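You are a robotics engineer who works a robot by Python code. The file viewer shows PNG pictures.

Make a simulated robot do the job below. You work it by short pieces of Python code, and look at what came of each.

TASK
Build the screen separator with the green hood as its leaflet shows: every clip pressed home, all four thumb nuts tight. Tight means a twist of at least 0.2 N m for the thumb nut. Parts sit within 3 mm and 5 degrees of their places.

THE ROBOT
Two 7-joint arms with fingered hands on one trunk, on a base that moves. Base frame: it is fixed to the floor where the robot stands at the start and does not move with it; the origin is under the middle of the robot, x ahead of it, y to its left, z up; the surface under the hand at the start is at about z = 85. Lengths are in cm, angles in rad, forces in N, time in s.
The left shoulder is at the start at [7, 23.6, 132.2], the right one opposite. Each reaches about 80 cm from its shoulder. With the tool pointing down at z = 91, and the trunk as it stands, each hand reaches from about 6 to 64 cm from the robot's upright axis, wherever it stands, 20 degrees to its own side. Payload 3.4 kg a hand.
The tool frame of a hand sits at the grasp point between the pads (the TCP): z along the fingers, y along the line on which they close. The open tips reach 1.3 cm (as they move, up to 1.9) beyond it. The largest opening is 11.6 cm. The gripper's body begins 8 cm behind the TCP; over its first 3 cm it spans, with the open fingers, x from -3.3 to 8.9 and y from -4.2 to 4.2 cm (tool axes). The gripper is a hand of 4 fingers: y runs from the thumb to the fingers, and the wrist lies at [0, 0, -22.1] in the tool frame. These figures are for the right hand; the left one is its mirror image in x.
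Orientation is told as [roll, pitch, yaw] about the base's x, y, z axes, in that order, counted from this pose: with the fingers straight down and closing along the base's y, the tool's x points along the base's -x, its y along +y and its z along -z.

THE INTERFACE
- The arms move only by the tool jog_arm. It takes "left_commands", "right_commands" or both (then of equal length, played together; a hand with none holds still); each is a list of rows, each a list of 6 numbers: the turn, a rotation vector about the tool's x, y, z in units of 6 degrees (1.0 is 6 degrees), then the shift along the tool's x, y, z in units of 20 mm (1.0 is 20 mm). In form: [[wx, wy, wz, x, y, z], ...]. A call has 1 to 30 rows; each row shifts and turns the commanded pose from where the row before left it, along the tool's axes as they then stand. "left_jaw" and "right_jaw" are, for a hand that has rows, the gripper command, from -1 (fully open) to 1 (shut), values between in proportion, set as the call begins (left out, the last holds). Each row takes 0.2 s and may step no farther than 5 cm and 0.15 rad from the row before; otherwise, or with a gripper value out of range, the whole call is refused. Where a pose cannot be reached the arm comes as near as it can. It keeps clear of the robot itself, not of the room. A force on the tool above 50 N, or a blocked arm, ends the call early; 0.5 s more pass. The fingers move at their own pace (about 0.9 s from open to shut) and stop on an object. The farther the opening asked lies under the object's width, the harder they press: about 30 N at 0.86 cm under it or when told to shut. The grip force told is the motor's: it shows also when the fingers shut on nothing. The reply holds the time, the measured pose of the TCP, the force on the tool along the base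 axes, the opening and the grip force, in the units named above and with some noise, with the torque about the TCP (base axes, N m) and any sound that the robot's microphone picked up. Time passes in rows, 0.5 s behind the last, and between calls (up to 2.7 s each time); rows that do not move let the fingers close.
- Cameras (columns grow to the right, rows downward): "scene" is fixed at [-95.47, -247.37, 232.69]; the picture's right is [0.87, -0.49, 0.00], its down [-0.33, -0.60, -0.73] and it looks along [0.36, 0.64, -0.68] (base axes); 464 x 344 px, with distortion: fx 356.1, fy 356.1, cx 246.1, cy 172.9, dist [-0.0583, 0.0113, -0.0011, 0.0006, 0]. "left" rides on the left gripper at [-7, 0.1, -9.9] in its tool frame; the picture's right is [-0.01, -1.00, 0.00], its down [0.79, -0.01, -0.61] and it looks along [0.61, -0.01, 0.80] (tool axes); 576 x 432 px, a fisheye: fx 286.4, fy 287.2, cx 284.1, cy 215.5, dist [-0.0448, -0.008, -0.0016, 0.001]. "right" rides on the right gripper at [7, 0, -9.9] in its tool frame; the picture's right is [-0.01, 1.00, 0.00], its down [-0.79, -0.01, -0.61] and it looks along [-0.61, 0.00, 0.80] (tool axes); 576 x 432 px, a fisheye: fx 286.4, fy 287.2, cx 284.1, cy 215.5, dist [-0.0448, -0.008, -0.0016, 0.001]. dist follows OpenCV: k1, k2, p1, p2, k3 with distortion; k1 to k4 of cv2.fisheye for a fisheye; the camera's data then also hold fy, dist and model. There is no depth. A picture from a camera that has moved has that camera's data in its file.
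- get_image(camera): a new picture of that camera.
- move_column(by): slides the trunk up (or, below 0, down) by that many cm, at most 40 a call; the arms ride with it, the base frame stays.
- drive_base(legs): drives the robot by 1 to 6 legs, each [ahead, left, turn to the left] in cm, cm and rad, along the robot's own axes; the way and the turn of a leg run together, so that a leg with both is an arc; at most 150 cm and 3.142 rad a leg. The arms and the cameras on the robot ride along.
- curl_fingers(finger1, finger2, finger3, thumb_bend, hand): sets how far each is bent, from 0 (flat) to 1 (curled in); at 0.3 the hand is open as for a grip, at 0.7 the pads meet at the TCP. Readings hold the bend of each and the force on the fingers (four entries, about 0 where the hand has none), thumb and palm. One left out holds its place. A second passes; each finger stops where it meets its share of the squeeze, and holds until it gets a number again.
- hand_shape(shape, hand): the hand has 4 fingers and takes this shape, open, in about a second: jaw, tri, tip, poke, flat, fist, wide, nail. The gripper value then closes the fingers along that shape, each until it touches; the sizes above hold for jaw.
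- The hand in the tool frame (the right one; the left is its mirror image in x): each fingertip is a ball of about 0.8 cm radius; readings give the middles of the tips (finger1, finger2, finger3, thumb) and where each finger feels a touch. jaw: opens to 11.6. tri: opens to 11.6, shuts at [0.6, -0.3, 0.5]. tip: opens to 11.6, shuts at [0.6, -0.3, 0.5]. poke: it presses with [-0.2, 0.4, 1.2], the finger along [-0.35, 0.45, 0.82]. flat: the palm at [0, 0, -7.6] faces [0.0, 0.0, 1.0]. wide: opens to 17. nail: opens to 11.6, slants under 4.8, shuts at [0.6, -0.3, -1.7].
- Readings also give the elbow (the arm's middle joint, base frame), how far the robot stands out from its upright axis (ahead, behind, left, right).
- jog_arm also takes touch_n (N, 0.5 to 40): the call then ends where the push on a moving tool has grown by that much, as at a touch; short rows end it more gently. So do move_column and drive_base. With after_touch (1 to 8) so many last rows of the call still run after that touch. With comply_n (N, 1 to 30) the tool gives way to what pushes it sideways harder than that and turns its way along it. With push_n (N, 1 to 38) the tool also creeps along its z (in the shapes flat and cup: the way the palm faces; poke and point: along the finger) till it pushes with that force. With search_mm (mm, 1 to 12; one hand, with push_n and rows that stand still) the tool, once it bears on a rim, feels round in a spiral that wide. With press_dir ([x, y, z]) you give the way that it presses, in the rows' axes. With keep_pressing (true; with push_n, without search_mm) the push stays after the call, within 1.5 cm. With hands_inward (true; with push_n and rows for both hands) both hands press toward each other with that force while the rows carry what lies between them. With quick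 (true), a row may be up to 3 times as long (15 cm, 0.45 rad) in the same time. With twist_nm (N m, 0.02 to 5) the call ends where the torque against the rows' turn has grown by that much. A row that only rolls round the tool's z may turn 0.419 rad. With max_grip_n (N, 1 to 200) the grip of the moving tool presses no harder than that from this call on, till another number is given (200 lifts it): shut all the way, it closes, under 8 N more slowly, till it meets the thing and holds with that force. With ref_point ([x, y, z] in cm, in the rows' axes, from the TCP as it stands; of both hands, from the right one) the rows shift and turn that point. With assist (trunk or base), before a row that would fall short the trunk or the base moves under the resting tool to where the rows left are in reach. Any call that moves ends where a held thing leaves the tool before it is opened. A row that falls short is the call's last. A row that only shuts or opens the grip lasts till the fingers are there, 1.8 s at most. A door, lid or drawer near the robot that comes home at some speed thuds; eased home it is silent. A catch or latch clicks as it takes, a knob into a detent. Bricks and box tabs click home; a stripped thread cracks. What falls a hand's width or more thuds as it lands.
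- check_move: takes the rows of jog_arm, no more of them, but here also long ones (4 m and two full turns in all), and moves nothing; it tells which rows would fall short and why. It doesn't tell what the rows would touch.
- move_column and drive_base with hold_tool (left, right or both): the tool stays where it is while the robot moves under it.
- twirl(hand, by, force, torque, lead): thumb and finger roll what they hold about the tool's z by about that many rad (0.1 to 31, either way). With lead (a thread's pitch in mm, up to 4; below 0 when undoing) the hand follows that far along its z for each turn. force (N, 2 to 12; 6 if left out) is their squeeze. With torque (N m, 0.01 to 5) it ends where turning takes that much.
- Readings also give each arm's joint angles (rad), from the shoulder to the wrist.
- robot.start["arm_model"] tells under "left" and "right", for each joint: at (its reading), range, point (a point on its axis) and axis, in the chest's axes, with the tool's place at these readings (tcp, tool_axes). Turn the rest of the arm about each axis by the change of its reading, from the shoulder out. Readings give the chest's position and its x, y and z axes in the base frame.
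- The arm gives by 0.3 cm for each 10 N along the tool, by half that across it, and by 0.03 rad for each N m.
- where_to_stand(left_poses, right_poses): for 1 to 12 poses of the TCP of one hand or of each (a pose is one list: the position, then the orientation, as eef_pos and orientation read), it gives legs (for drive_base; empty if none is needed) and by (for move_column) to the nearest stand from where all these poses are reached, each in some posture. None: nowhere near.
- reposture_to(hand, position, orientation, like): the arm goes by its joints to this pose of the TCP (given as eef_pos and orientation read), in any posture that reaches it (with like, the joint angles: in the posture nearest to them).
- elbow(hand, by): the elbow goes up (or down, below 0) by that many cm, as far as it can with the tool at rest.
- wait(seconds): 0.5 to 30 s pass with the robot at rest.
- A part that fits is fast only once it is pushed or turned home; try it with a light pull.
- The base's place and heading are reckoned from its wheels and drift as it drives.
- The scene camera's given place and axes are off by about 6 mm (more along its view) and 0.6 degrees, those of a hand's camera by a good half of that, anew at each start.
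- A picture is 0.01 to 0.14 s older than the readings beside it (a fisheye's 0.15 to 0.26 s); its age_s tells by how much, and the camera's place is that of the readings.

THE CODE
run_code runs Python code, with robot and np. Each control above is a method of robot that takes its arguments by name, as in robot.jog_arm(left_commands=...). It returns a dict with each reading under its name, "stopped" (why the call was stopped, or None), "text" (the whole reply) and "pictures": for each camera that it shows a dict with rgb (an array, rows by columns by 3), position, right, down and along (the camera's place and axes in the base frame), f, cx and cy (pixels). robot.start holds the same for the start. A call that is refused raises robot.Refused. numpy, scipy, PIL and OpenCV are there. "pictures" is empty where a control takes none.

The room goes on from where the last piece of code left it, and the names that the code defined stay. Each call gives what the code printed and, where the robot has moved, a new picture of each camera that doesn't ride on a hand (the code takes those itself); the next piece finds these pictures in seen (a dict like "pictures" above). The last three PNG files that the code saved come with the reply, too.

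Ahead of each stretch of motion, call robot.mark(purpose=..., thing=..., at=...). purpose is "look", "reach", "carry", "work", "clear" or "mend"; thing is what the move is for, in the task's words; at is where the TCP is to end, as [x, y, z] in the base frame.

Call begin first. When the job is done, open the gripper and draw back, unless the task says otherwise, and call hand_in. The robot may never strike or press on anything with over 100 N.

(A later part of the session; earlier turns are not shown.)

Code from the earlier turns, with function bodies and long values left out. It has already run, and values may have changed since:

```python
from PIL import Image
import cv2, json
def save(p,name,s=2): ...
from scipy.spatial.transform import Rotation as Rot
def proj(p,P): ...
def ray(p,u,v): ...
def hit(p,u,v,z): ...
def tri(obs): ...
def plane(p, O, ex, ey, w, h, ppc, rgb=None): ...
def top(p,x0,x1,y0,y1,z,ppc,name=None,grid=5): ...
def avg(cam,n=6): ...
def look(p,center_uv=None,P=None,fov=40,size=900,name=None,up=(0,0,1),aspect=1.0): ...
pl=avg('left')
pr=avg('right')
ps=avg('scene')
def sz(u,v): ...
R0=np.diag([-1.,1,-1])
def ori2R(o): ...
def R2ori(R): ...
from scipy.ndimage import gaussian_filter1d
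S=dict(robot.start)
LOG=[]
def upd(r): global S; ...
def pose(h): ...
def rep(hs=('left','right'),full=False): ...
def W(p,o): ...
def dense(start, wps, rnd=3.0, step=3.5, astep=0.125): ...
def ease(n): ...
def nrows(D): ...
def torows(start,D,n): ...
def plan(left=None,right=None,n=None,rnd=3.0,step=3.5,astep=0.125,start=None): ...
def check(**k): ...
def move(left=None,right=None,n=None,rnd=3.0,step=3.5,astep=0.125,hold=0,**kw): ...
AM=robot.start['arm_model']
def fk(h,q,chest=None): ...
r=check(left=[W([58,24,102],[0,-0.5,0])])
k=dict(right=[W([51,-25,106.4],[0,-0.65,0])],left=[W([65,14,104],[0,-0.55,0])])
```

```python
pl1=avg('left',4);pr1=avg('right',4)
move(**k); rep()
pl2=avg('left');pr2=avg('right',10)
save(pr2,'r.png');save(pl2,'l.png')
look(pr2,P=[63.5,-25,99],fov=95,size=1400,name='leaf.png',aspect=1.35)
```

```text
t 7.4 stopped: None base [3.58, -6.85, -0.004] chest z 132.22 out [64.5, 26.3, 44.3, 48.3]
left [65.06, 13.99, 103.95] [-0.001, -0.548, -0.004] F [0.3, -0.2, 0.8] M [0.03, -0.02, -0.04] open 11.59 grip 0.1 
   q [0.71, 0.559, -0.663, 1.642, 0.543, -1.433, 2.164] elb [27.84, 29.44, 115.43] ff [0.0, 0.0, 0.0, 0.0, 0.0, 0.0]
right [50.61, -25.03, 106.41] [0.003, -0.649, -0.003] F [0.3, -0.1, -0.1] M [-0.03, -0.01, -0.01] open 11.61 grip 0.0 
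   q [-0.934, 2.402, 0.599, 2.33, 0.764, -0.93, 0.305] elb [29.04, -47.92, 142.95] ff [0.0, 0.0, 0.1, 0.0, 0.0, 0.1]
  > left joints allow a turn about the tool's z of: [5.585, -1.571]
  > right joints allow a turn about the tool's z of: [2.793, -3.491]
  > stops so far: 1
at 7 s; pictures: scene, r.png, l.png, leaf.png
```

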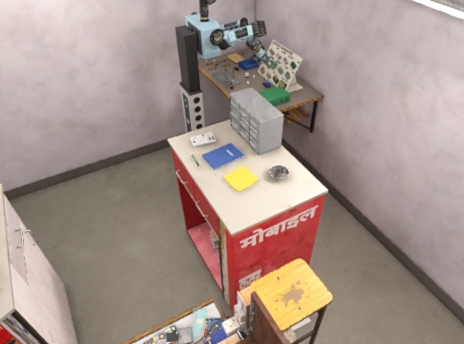

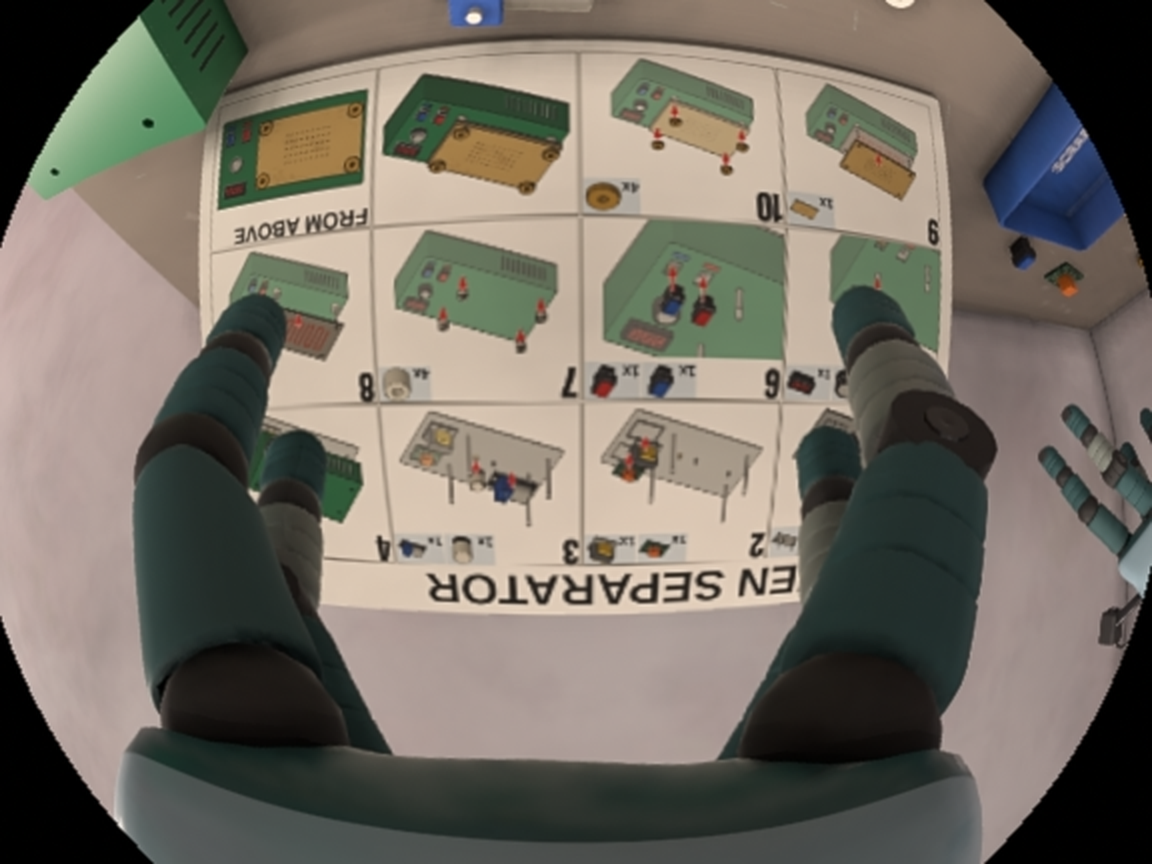

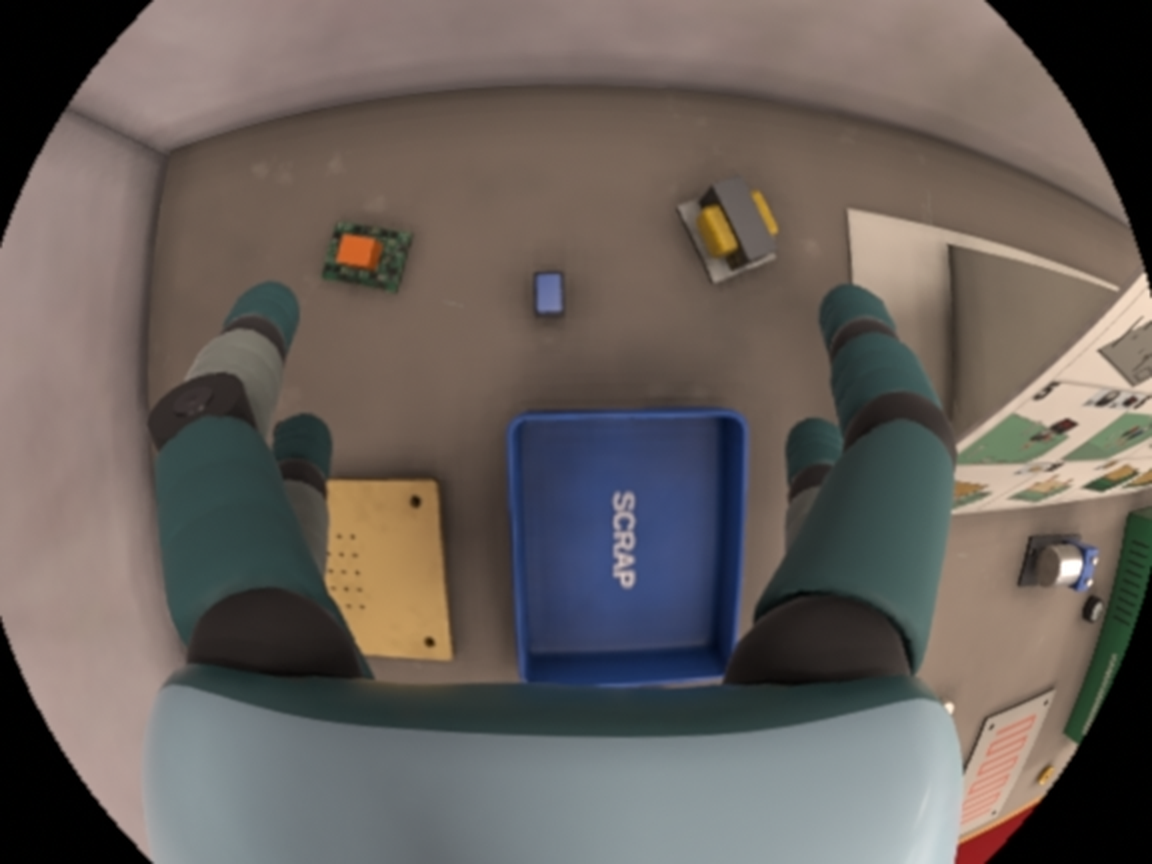

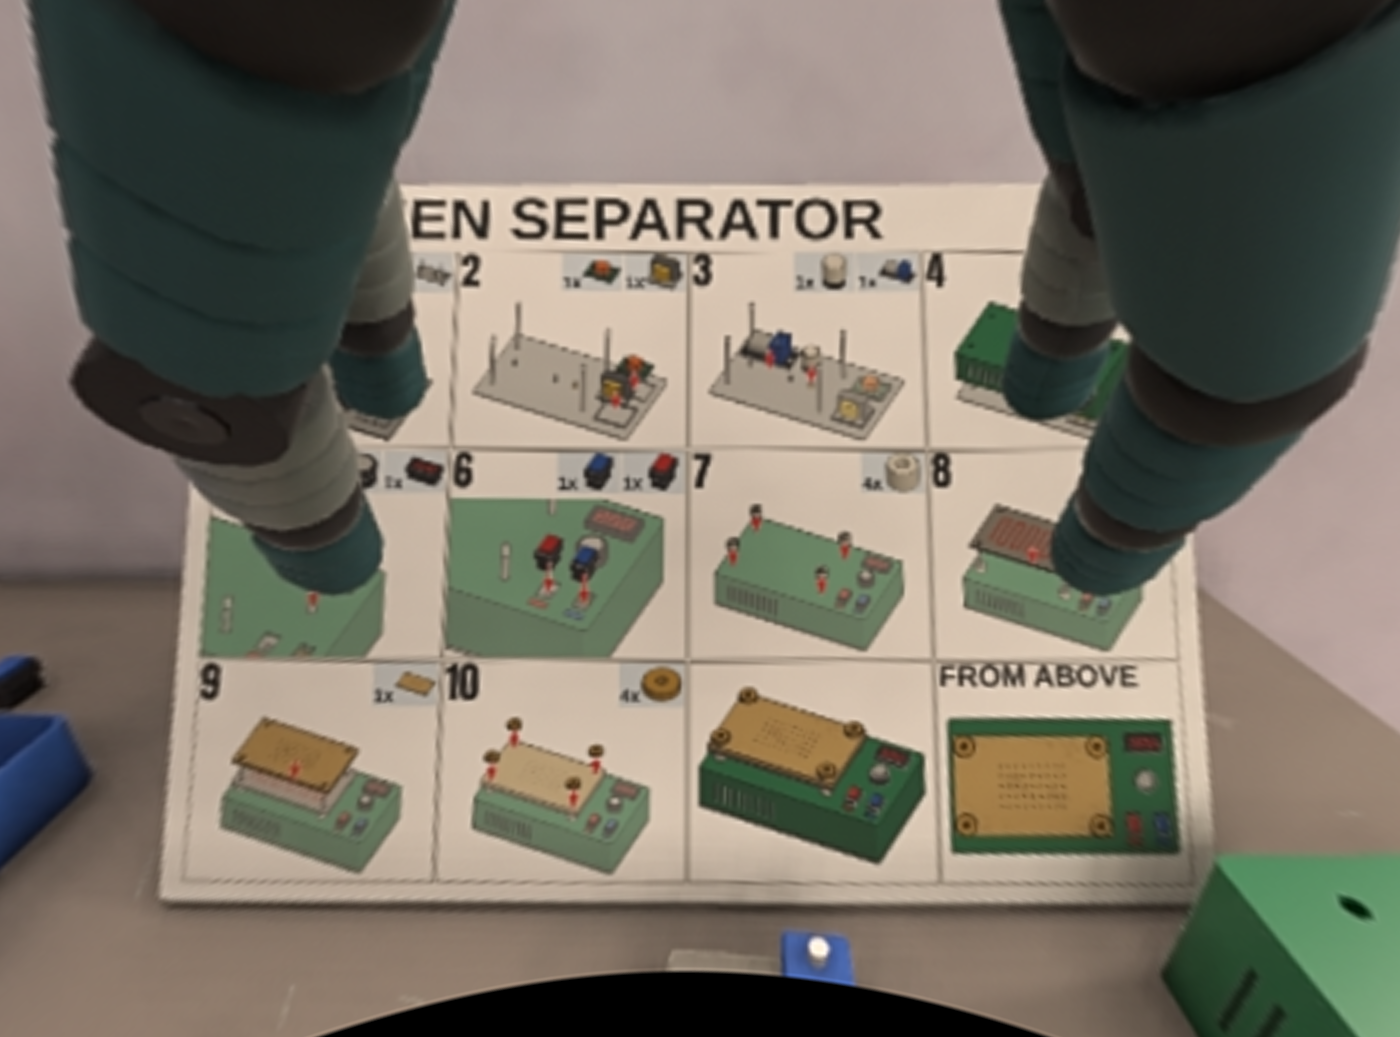

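```python
def sharp(im,s=4,a=1.2):
    f=im.astype(float); return np.clip(f+a*(f-cv2.GaussianBlur(f,(0,0),s)),0,255).astype(np.uint8)
a=sharp(look(pr2,(291,243),fov=40,size=1500,aspect=2.1),7)
b=sharp(look(pr2,(190,72),fov=42,size=1500,aspect=2.3),7)
Image.fromarray(np.vstack([a,b])).save('c1.png')
a=sharp(look(pr2,(290,158),fov=42,size=1500,aspect=2.1),7)
Image.fromarray(a).save('c2.png')
top(pl2,62,83,-4,34,85,36,'c3.png',grid=2);
```

```text
at 7 s; pictures: c1.png, c2.png, c3.png
```

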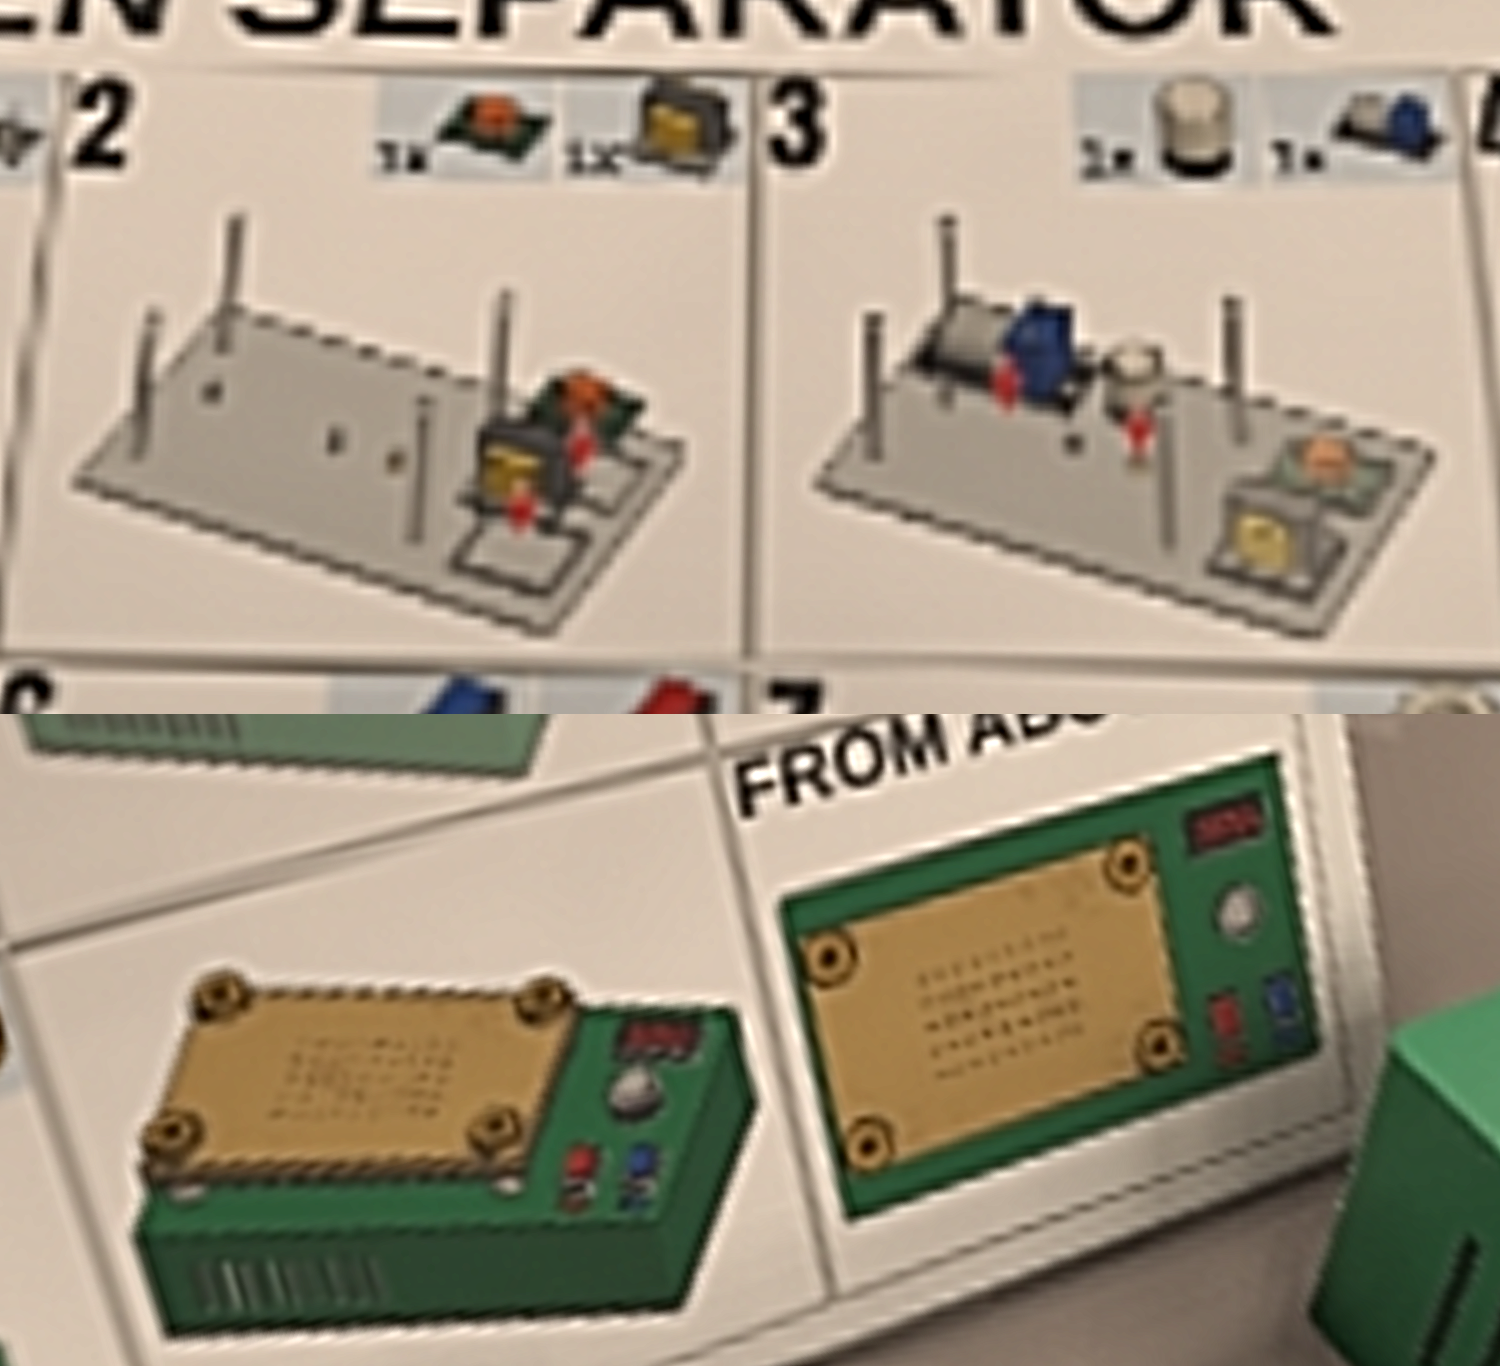

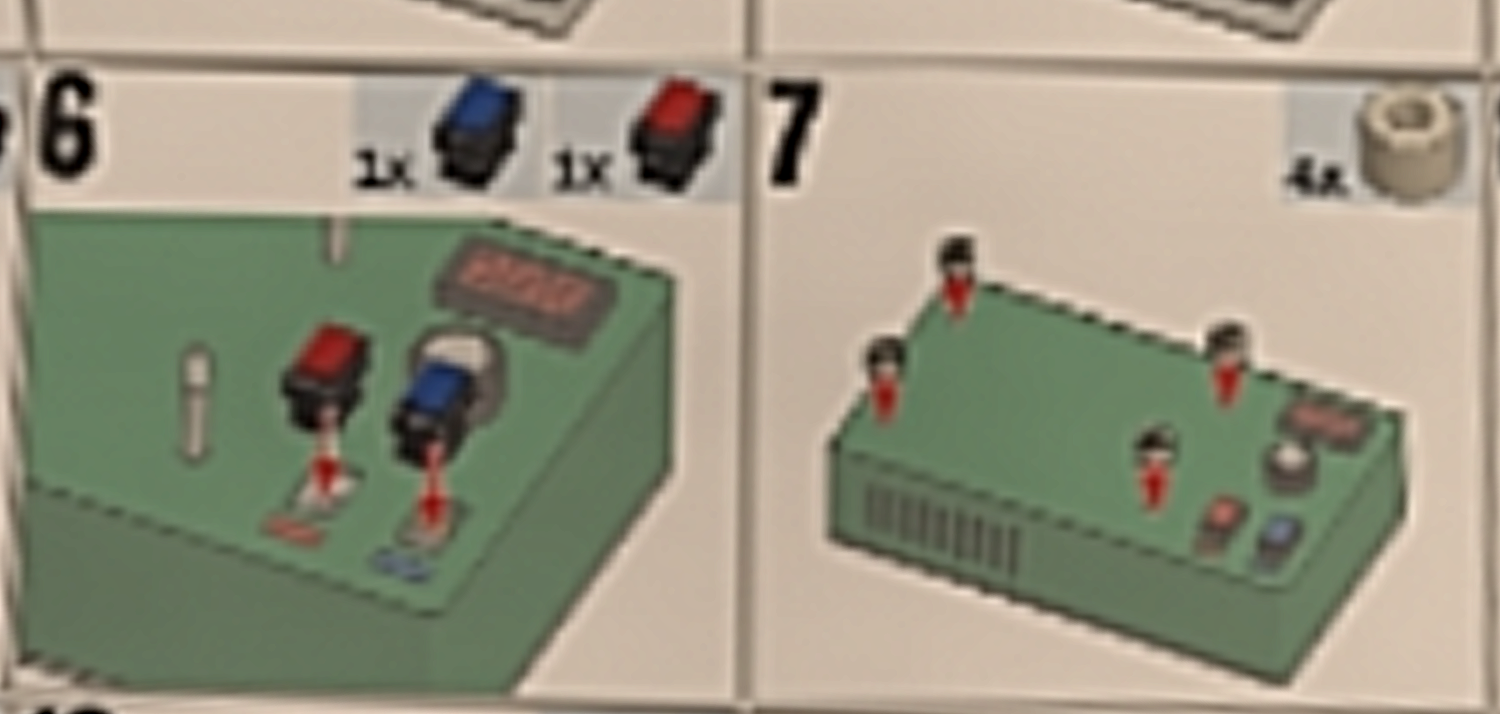

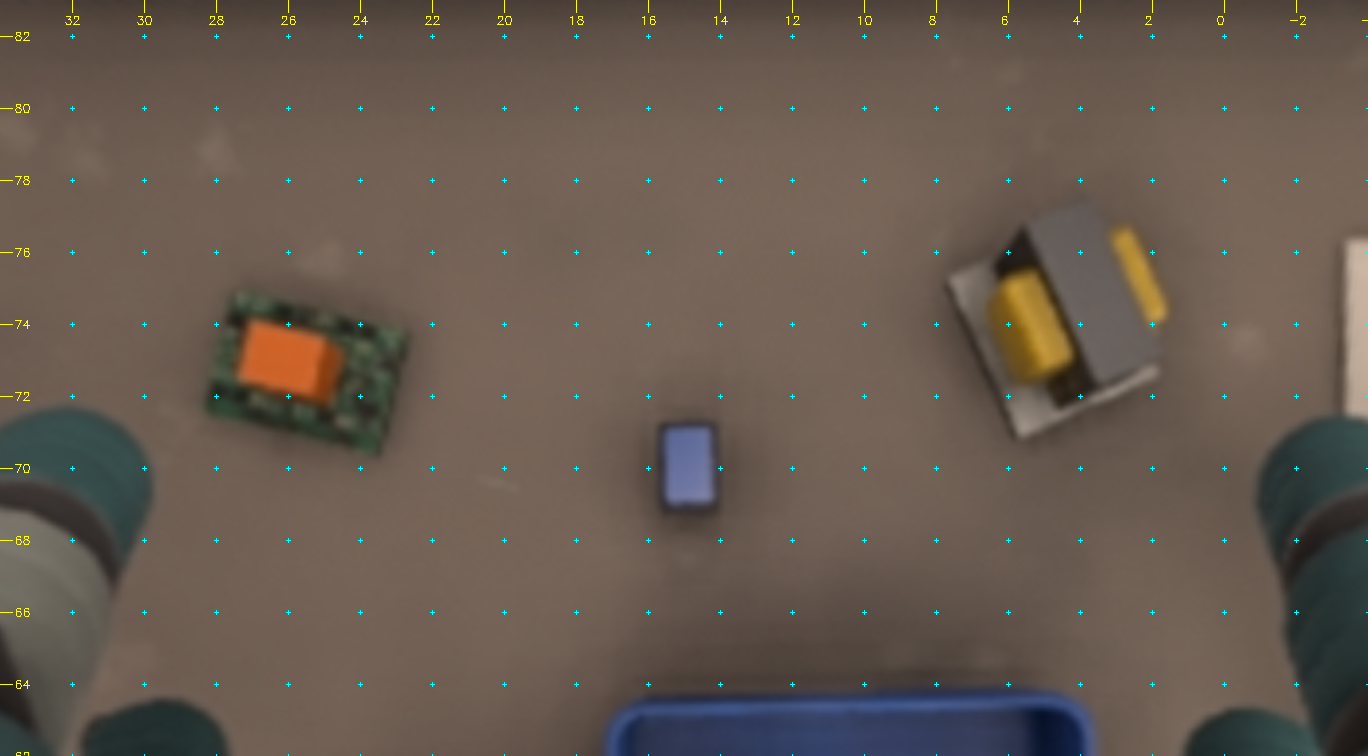

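```python
ps0=robot.start['pictures']['scene']; ps0=dict(ps,rgb=ps0['rgb'])
for uv in [(195.8,56.7),(192,26.3),(212,52),(178,15)]:
    d=ray(ps,*uv); print(uv,[(ps['position']+d*(y-ps['position'][1])/d[1]).round(1) for y in (-13,-10)])
d2=np.pi/180
A=[72.6,25.5,86.5,0,0,-104*d2];B=[74,4.8,88,0,0,-155*d2];C=[31,-9.7,87,0,0,-90*d2];D=[24.3,-9.7,88.5,0,0,-90*d2]
for ps_ in ([A],[B],[C],[D],[A,C],[A,B],[A,B,C],[A,B,C,D]):
    print(len(ps_),robot.where_to_stand(left_poses=ps_)['text'].replace('\n',' '))
a=top(pr,18,38,-16,15,85.5,40,grid=2); b=top(pl1,18,38,-16,15,85.5,40,grid=2)
Image.fromarray(a).save('c1.png');Image.fromarray(b).save('c2.png');save(pr1,'r.png')
```

```text
(195.8, 56.7) [array([ -7. , -13. , 117.5]), array([ -5.8, -10. , 116. ])]
(192, 26.3) [array([ -7.6, -13. , 140. ]), array([ -6.5, -10. , 138.8])]
(212, 52) [array([  6.2, -13. , 118.1]), array([  7.5, -10. , 116.7])]
(178, 15) [array([-16.7, -13. , 149.3]), array([-15.7, -10. , 148.2])]
1 legs: [[7.5, 7.5, 0.0], [0.0, 0.0, -0.524]] by: -10.0
1 legs: [[7.5, 0.0, 0.0], [0.0, 0.0, -0.524]] by: -10.0
1 legs: [] by: 0.0
1 legs: [] by: 0.0
2 legs: [[7.5, 7.5, 0.0], [0.0, 0.0, -0.524]] by: -10.0
2 legs: [[7.5, 7.5, 0.0], [0.0, 0.0, -0.524]] by: -10.0
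3 legs: [[7.5, 0.0, 0.0], [0.0, 0.0, -0.524]] by: -10.0
4 legs: [[7.5, 15.0, 0.0], [0.0, 0.0, -0.524]] by: -10.0
at 7 s; pictures: scene, c1.png, c2.png, r.png
```

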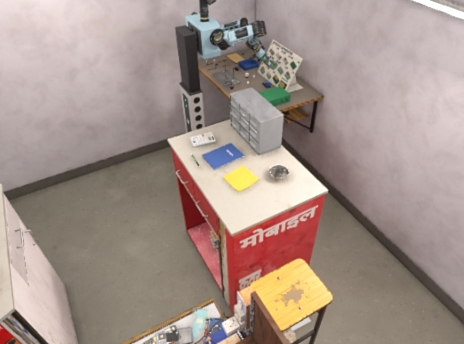

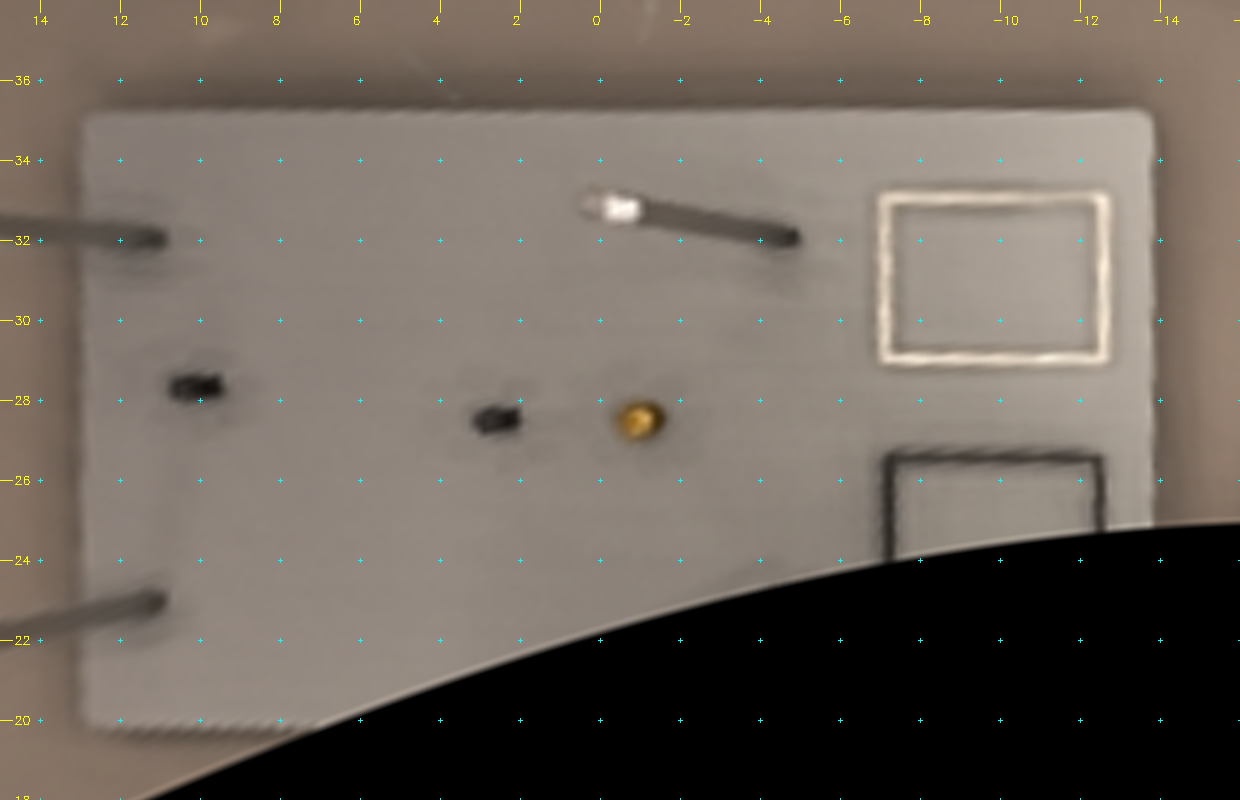

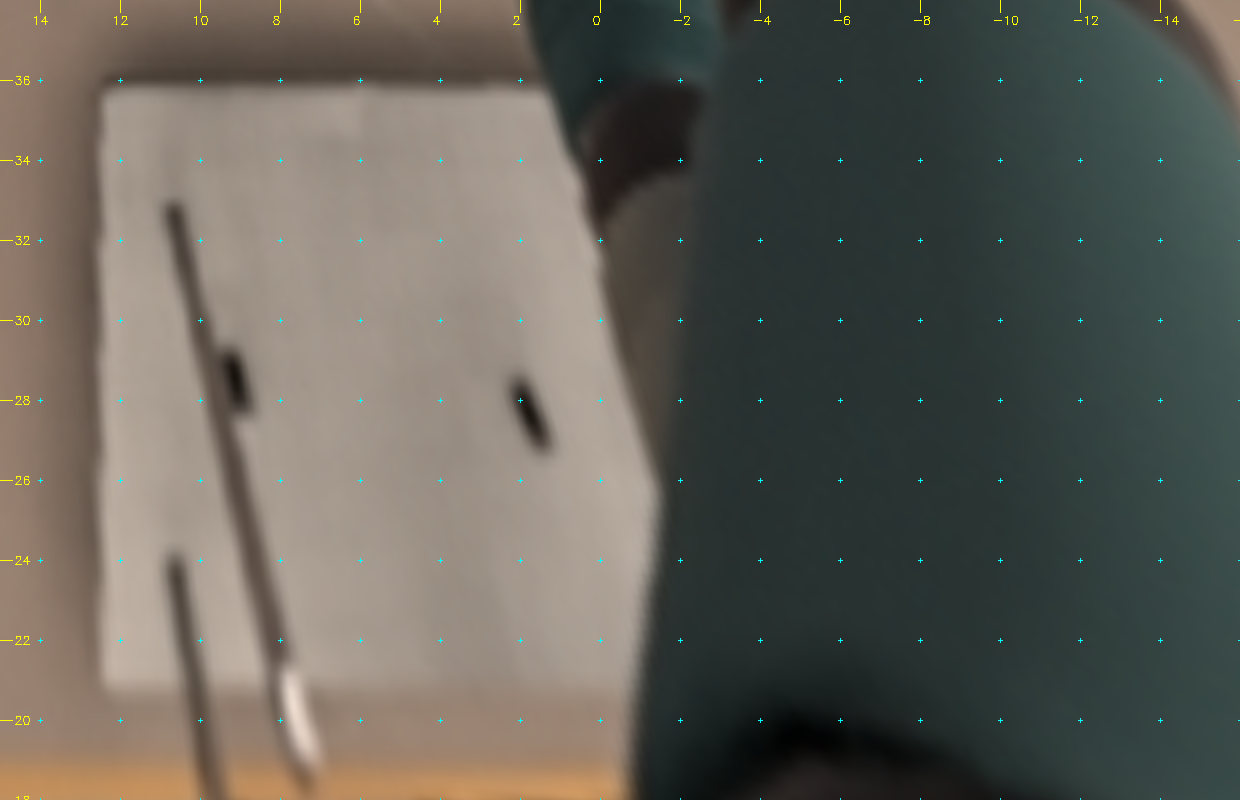

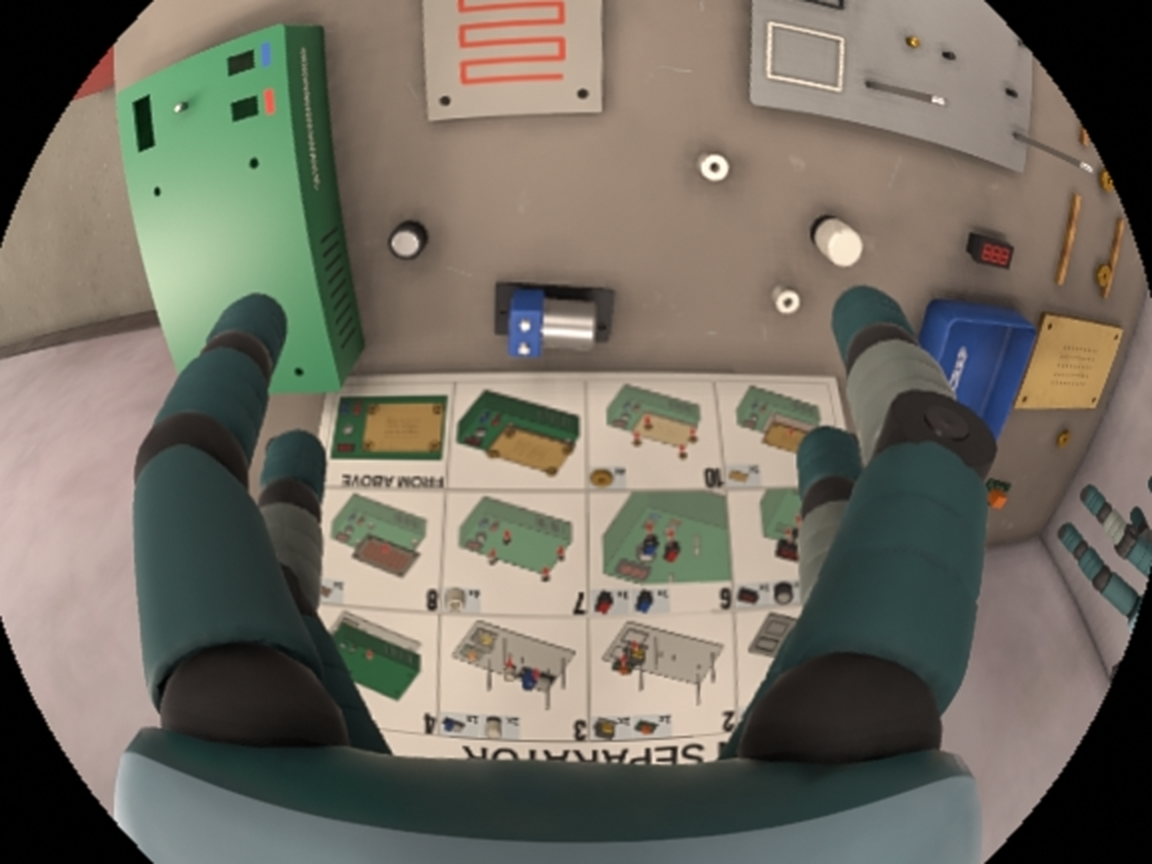

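```python
def crop(p,u0,v0,u1,v1,s=8,name=None,marks=None,tick=10,gain=1.0):
    M=np.array([[1/s,0,u0],[0,1/s,v0]],float)
    im=cv2.warpAffine(p['rgb'],M,(int((u1-u0)*s),int((v1-v0)*s)),flags=cv2.INTER_CUBIC|cv2.WARP_INVERSE_MAP)
    if gain!=1: im=(255*(im/255.)**(1/gain)).astype(np.uint8)
    if tick:
        for u in np.arange(np.ceil(u0/tick)*tick,u1,tick):
            c=int((u-u0)*s); cv2.line(im,(c,0),(c,8),(255,255,0),1); cv2.putText(im,'%d'%u,(c-12,20),0,0.38,(255,255,0),1)
        for v in np.arange(np.ceil(v0/tick)*tick,v1,tick):
            c=int((v-v0)*s); cv2.line(im,(0,c),(8,c),(255,255,0),1); cv2.putText(im,'%d'%v,(10,c+4),0,0.38,(255,255,0),1)
    if marks is not None:
        for m in marks:
            m=np.atleast_2d(m); uv=(proj(p,m)-[u0,v0])*s
            if len(m)==1: cv2.drawMarker(im,tuple(np.round(uv[0]).astype(int)),(0,255,255),cv2.MARKER_CROSS,9,1)
            else: cv2.polylines(im,[np.round(uv*16).astype(np.int32)],False,(0,255,255),1,cv2.LINE_AA,4)
    if name: Image.fromarray(im).save(name)
    return im
crop(pr1,40,0,200,210,6,'c1.png');crop(pr,20,30,180,230,6,'c2.png')
print(tri([(pl,490,376),(ps,167,139)]))
for z in (30,45,60): print(z,[hit(ps,*uv,z).round(0) for uv in [(308,115.5),(289,122),(297,108)]])
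```

```text
(array([-51.165679  , -69.28360132,  94.56792111]), [array([-2.5,  3.7]), array([2.8, 1.8])])
30 [array([106., -15.,  30.]), array([ 83., -15.,  30.]), array([104.,   2.,  30.])]
45 [array([ 91., -32.,  45.]), array([ 69., -32.,  45.]), array([ 89., -17.,  45.])]
60 [array([ 76., -49.,  60.]), array([ 56., -49.,  60.]), array([ 75., -35.,  60.])]
at 7 s; pictures: c1.png, c2.png
```

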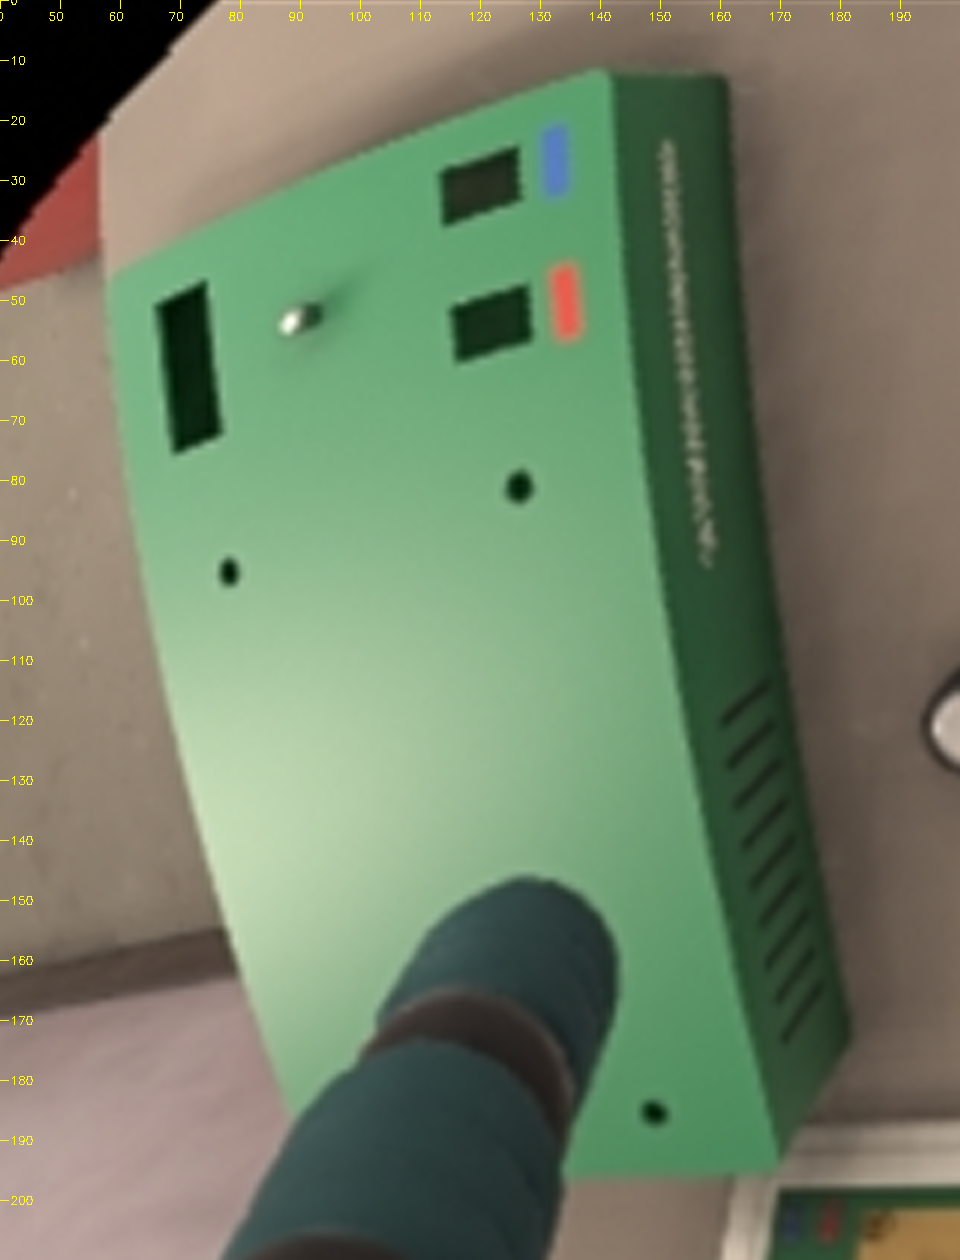

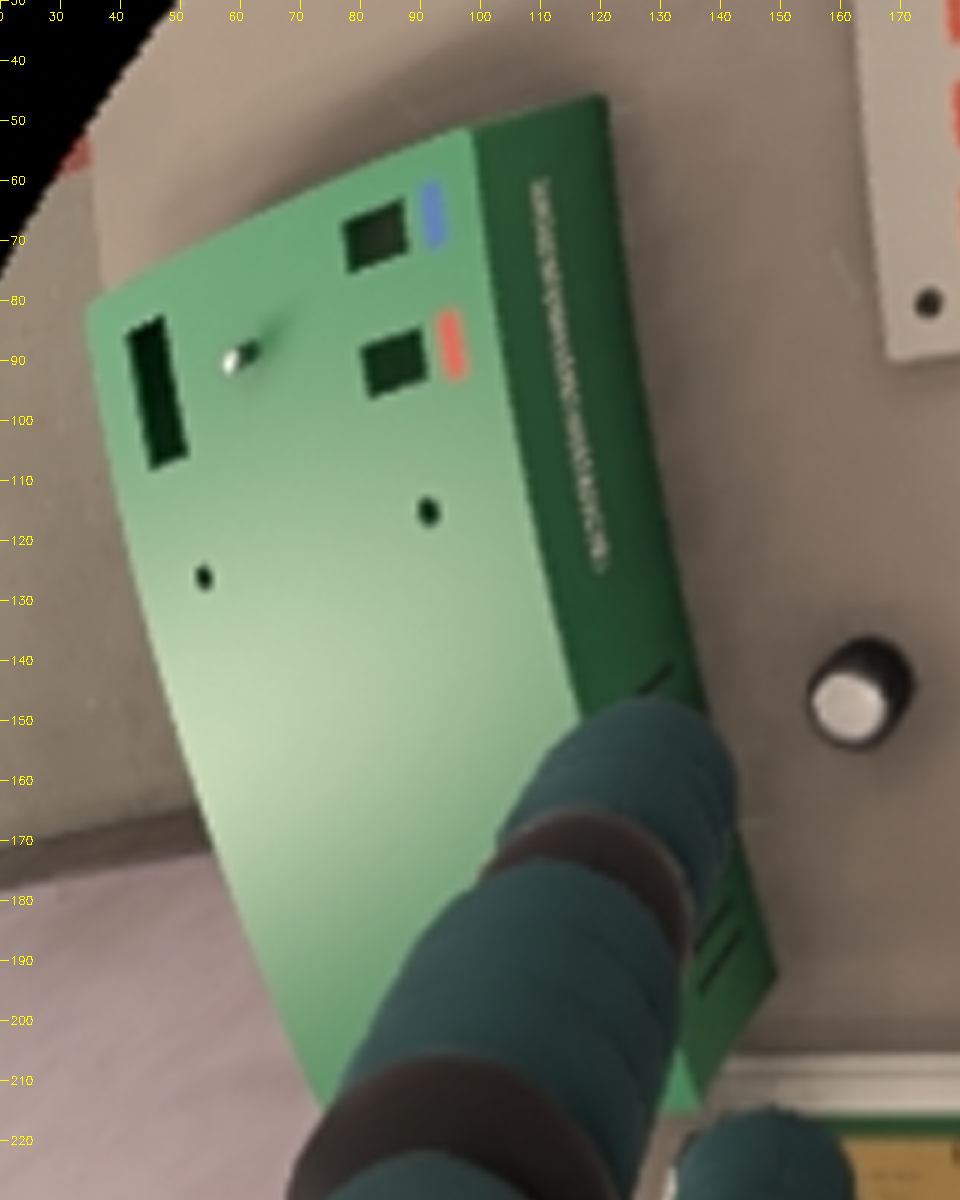

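```python
def c6(a,b,o): return (o[0]+a/6,o[1]+b/6)
for n,a,b in [('h1',(519,486),(428,511)),('h2',(229,572),(204,577)),('cNL',(611,70),(472,128)),('cNR',(106,277),(85,305)),('bNL',(729,76),(607,94)),('bFL',(852,1036),(778,974)),('cFL',(778,1170),(700,1110))]:
    X,e=tri([(pr1,*c6(*a,(40,0))),(pr,*c6(*b,(20,30)))]); print(n,X.round(2),e, hit(pr1,*c6(*a,(40,0)),91.5).round(2),hit(pr1,*c6(*a,(40,0)),85).round(2))
print(hit(pr1,*c6(654,1112,(40,0)),91.5))
print(tri([(pr1,*c6(654,1112,(40,0))),(pr2,74,61.5)]))
top(pr1,24,60,-62,-36,91.5,30,'c1.png',grid=2);
```

```text
h1 [ 36.76 -45.06  91.45] [array([-0., -0.]), array([0., 0.])] [ 36.76 -45.02  91.5 ] [ 37.47 -48.95  85.  ]
h2 [ 36.81 -53.99  91.32] [array([-0.,  0.]), array([-0., -0.])] [ 36.79 -53.84  91.5 ] [ 37.51 -59.55  85.  ]
cNL [ 28.06 -41.98  91.4 ] [array([-0., -0.]), array([0., 0.])] [ 28.08 -41.92  91.5 ] [ 27.03 -45.23  85.  ]
cNR [ 27.99 -57.    91.38] [array([0.1, 0.1]), array([-0.1, -0. ])] [ 27.99 -56.9   91.5 ] [ 26.92 -63.23  85.  ]
bNL [ 28.1  -42.01  85.25] [array([-0.1, -0.1]), array([0.1, 0.1])] [ 28.96 -39.32  91.5 ] [ 28.09 -42.1   85.  ]
bFL [ 53.85 -42.1   85.11] [array([-0.1, -0.1]), array([0. , 0.1])] [ 50.45 -39.36  91.5 ] [ 53.92 -42.14  85.  ]
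cFL [ 54.32 -42.34  90.93] [array([0. , 0.1]), array([-0.1, -0.1])] [ 53.94 -42.05  91.5 ] [ 58.11 -45.38  85.  ]
[ 52.16766627 -45.00818182  91.5       ]
(array([ 52.48705764, -45.43226677,  90.78756875]), [array([-0.2, -0.6]), array([0.3, 0.6])])
at 7 s; pictures: c1.png
```

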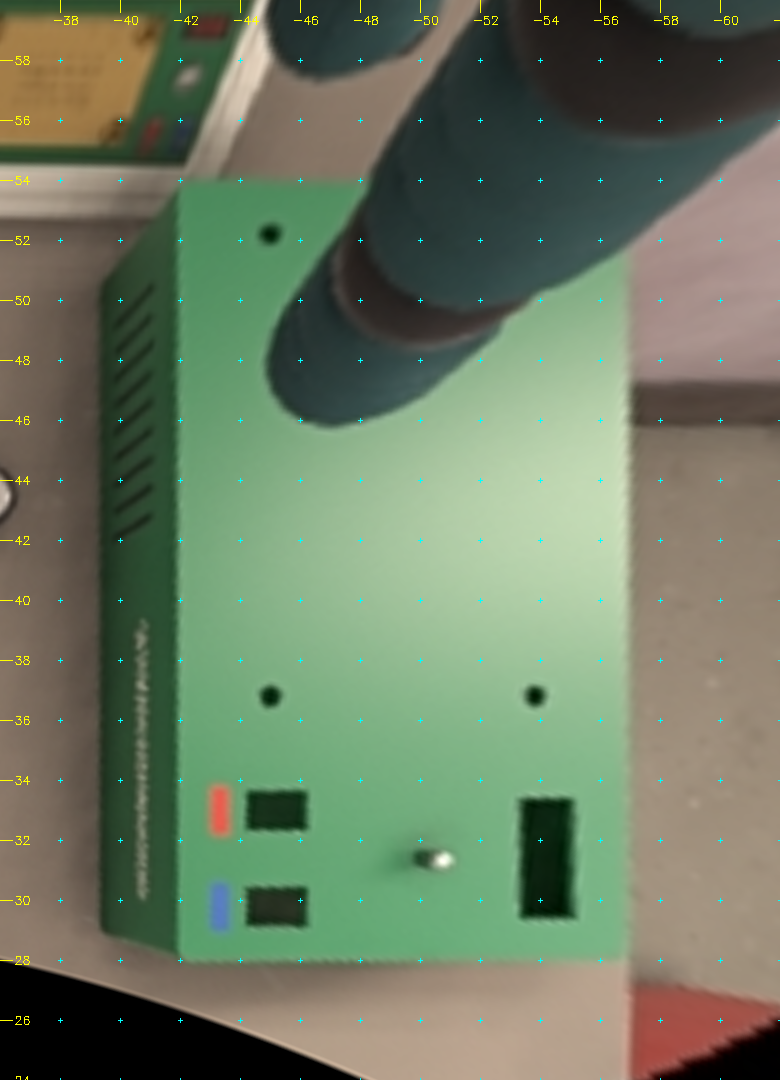

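```python
robot.mark(purpose='reach',thing='circuit board',at=[72.6,25.5,87])
upd(robot.drive_base(legs=[[1,0,-0.45]],hold_tool='both')); rep()
```

```text
t 9.5 stopped: None base [4.21, -7.09, -0.165] chest z 132.03 out [60.8, 26.3, 50.1, 43.9]
left [65.03, 13.94, 103.94] [-0.003, -0.545, -0.001] F [0.3, -0.5, 0.3] M [0.01, 0.02, 0.01] open 11.59 grip 0.1 
   q [0.506, 0.799, -0.483, 1.841, 0.606, -1.447, 2.257] elb [29.6, 31.62, 115.74] ff [0.0, 0.0, 0.0, 0.0, 0.0, 0.1]
right [50.63, -25.04, 106.4] [-0.001, -0.651, -0.004] F [-0.7, 0.5, 0.0] M [-0.01, -0.01, 0.01] open 11.61 grip 0.1 
   q [-1.079, 2.571, 0.798, 2.19, 0.84, -0.916, 0.208] elb [26.78, -47.99, 141.74] ff [0.0, 0.0, 0.0, 0.0, 0.0, 0.0]
  > stops so far: 1
  > cut short: leg 1
at 10 s; pictures: scene
```

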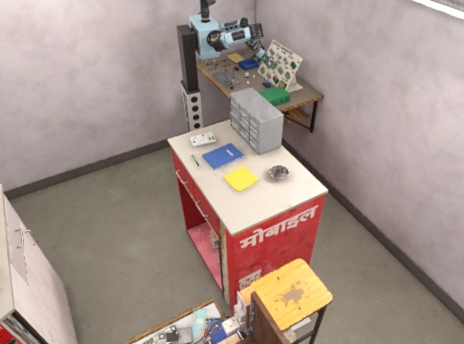

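```python
from scipy.optimize import least_squares
def chest(x=None,y=None,hd=None,z=None):
    b=S['robot x, y, heading']; x=b[0] if x is None else x; y=b[1] if y is None else y; hd=b[2] if hd is None else hd
    z=S['chest position'][2] if z is None else z
    C=Rot.from_euler('z',hd).as_matrix(); return (np.array([x,y,z])+C@[0.35,0,0],C)
def ik(h,p,R,q0,ch=None,w=0.02):
    rg=np.array(AM[h]['range']); q0=np.clip(q0,rg[:,0]+1e-3,rg[:,1]-1e-3)
    def f(q):
        pp,RR,_=fk(h,q,ch); return np.r_[pp-p,20*Rot.from_matrix(RR.T@R).as_rotvec(),w*(q-q0)]
    s=least_squares(f,q0,bounds=(rg[:,0],rg[:,1])); return s.x,np.linalg.norm(s.fun[:6])
def postures(h,p,R,ch=None,n=40,seed=0):
    rg=np.array(AM[h]['range']); rs=np.random.RandomState(seed); out=[]
    for i in range(n):
        q,e=ik(h,np.array(p,float),R,rs.uniform(rg[:,0],rg[:,1]),ch,w=0.005)
        if e<0.05: out.append((np.min(np.minimum(q-rg[:,0],rg[:,1]-q)),q,fk(h,q,ch)[2][3]))
    out.sort(key=lambda t:-t[0]); return out
def showp(h,p,o,ch=None,k=5,n=30):
    out=postures(h,p,ori2R(o),ch,n); print(h,p,np.round(o,2),len(out))
    for m,q,e in out[:k]: print('   m%.2f'%m,q.round(2),e.round(0))
upd(robot.drive_base(legs=[[1,0,-0.28]],hold_tool='left')); rep()
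if not S['stopped']:
    upd(robot.move_column(by=-7,hold_tool='left')); rep()
```

```text
t 12.4 stopped: None base [4.6, -6.6, -0.433] chest z 132.02 out [53.0, 26.3, 56.4, 43.9]
left [64.86, 14.19, 104.1] [-0.009, -0.542, 0.009] F [-0.2, 0.6, 0.2] M [0.05, 0.06, 0.01] open 11.59 grip 0.0 
   q [-0.408, 1.162, 0.304, 2.121, 0.775, -1.285, 2.447] elb [30.6, 35.12, 122.01] ff [0.0, 0.1, 0.1, 0.0, 0.1, 0.1]
right [45.03, -37.52, 106.41] [0.0, -0.648, -0.28] F [-1.1, -0.7, -0.1] M [0.02, -0.02, 0.05] open 11.61 grip 0.1 
   q [-1.08, 2.571, 0.798, 2.189, 0.84, -0.915, 0.208] elb [16.19, -53.02, 141.51] ff [0.1, 0.1, 0.0, 0.0, 0.0, 0.1]
  > stops so far: 1
t 14.2 stopped: None base [4.6, -6.6, -0.431] chest z 125.42 out [53.0, 26.3, 56.9, 43.8]
left [64.88, 14.19, 104.15] [-0.006, -0.544, 0.009] F [0.4, -0.8, -0.1] M [0.01, 0.01, 0.01] open 11.59 grip 0.0 
   q [-0.356, 1.213, 0.452, 2.169, 0.922, -1.449, 2.414] elb [31.59, 35.02, 116.36] ff [0.1, 0.0, 0.0, 0.0, 0.0, 0.1]
right [45.06, -37.37, 99.55] [0.0, -0.648, -0.28] F [-0.2, -0.2, -0.2] M [0.0, 0.03, -0.01] open 11.61 grip 0.0 
   q [-1.086, 2.573, 0.798, 2.185, 0.834, -0.915, 0.211] elb [16.35, -52.65, 134.56] ff [0.0, 0.0, 0.0, 0.0, 0.0, 0.0]
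  > stops so far: 1
at 14 s; pictures: scene
```

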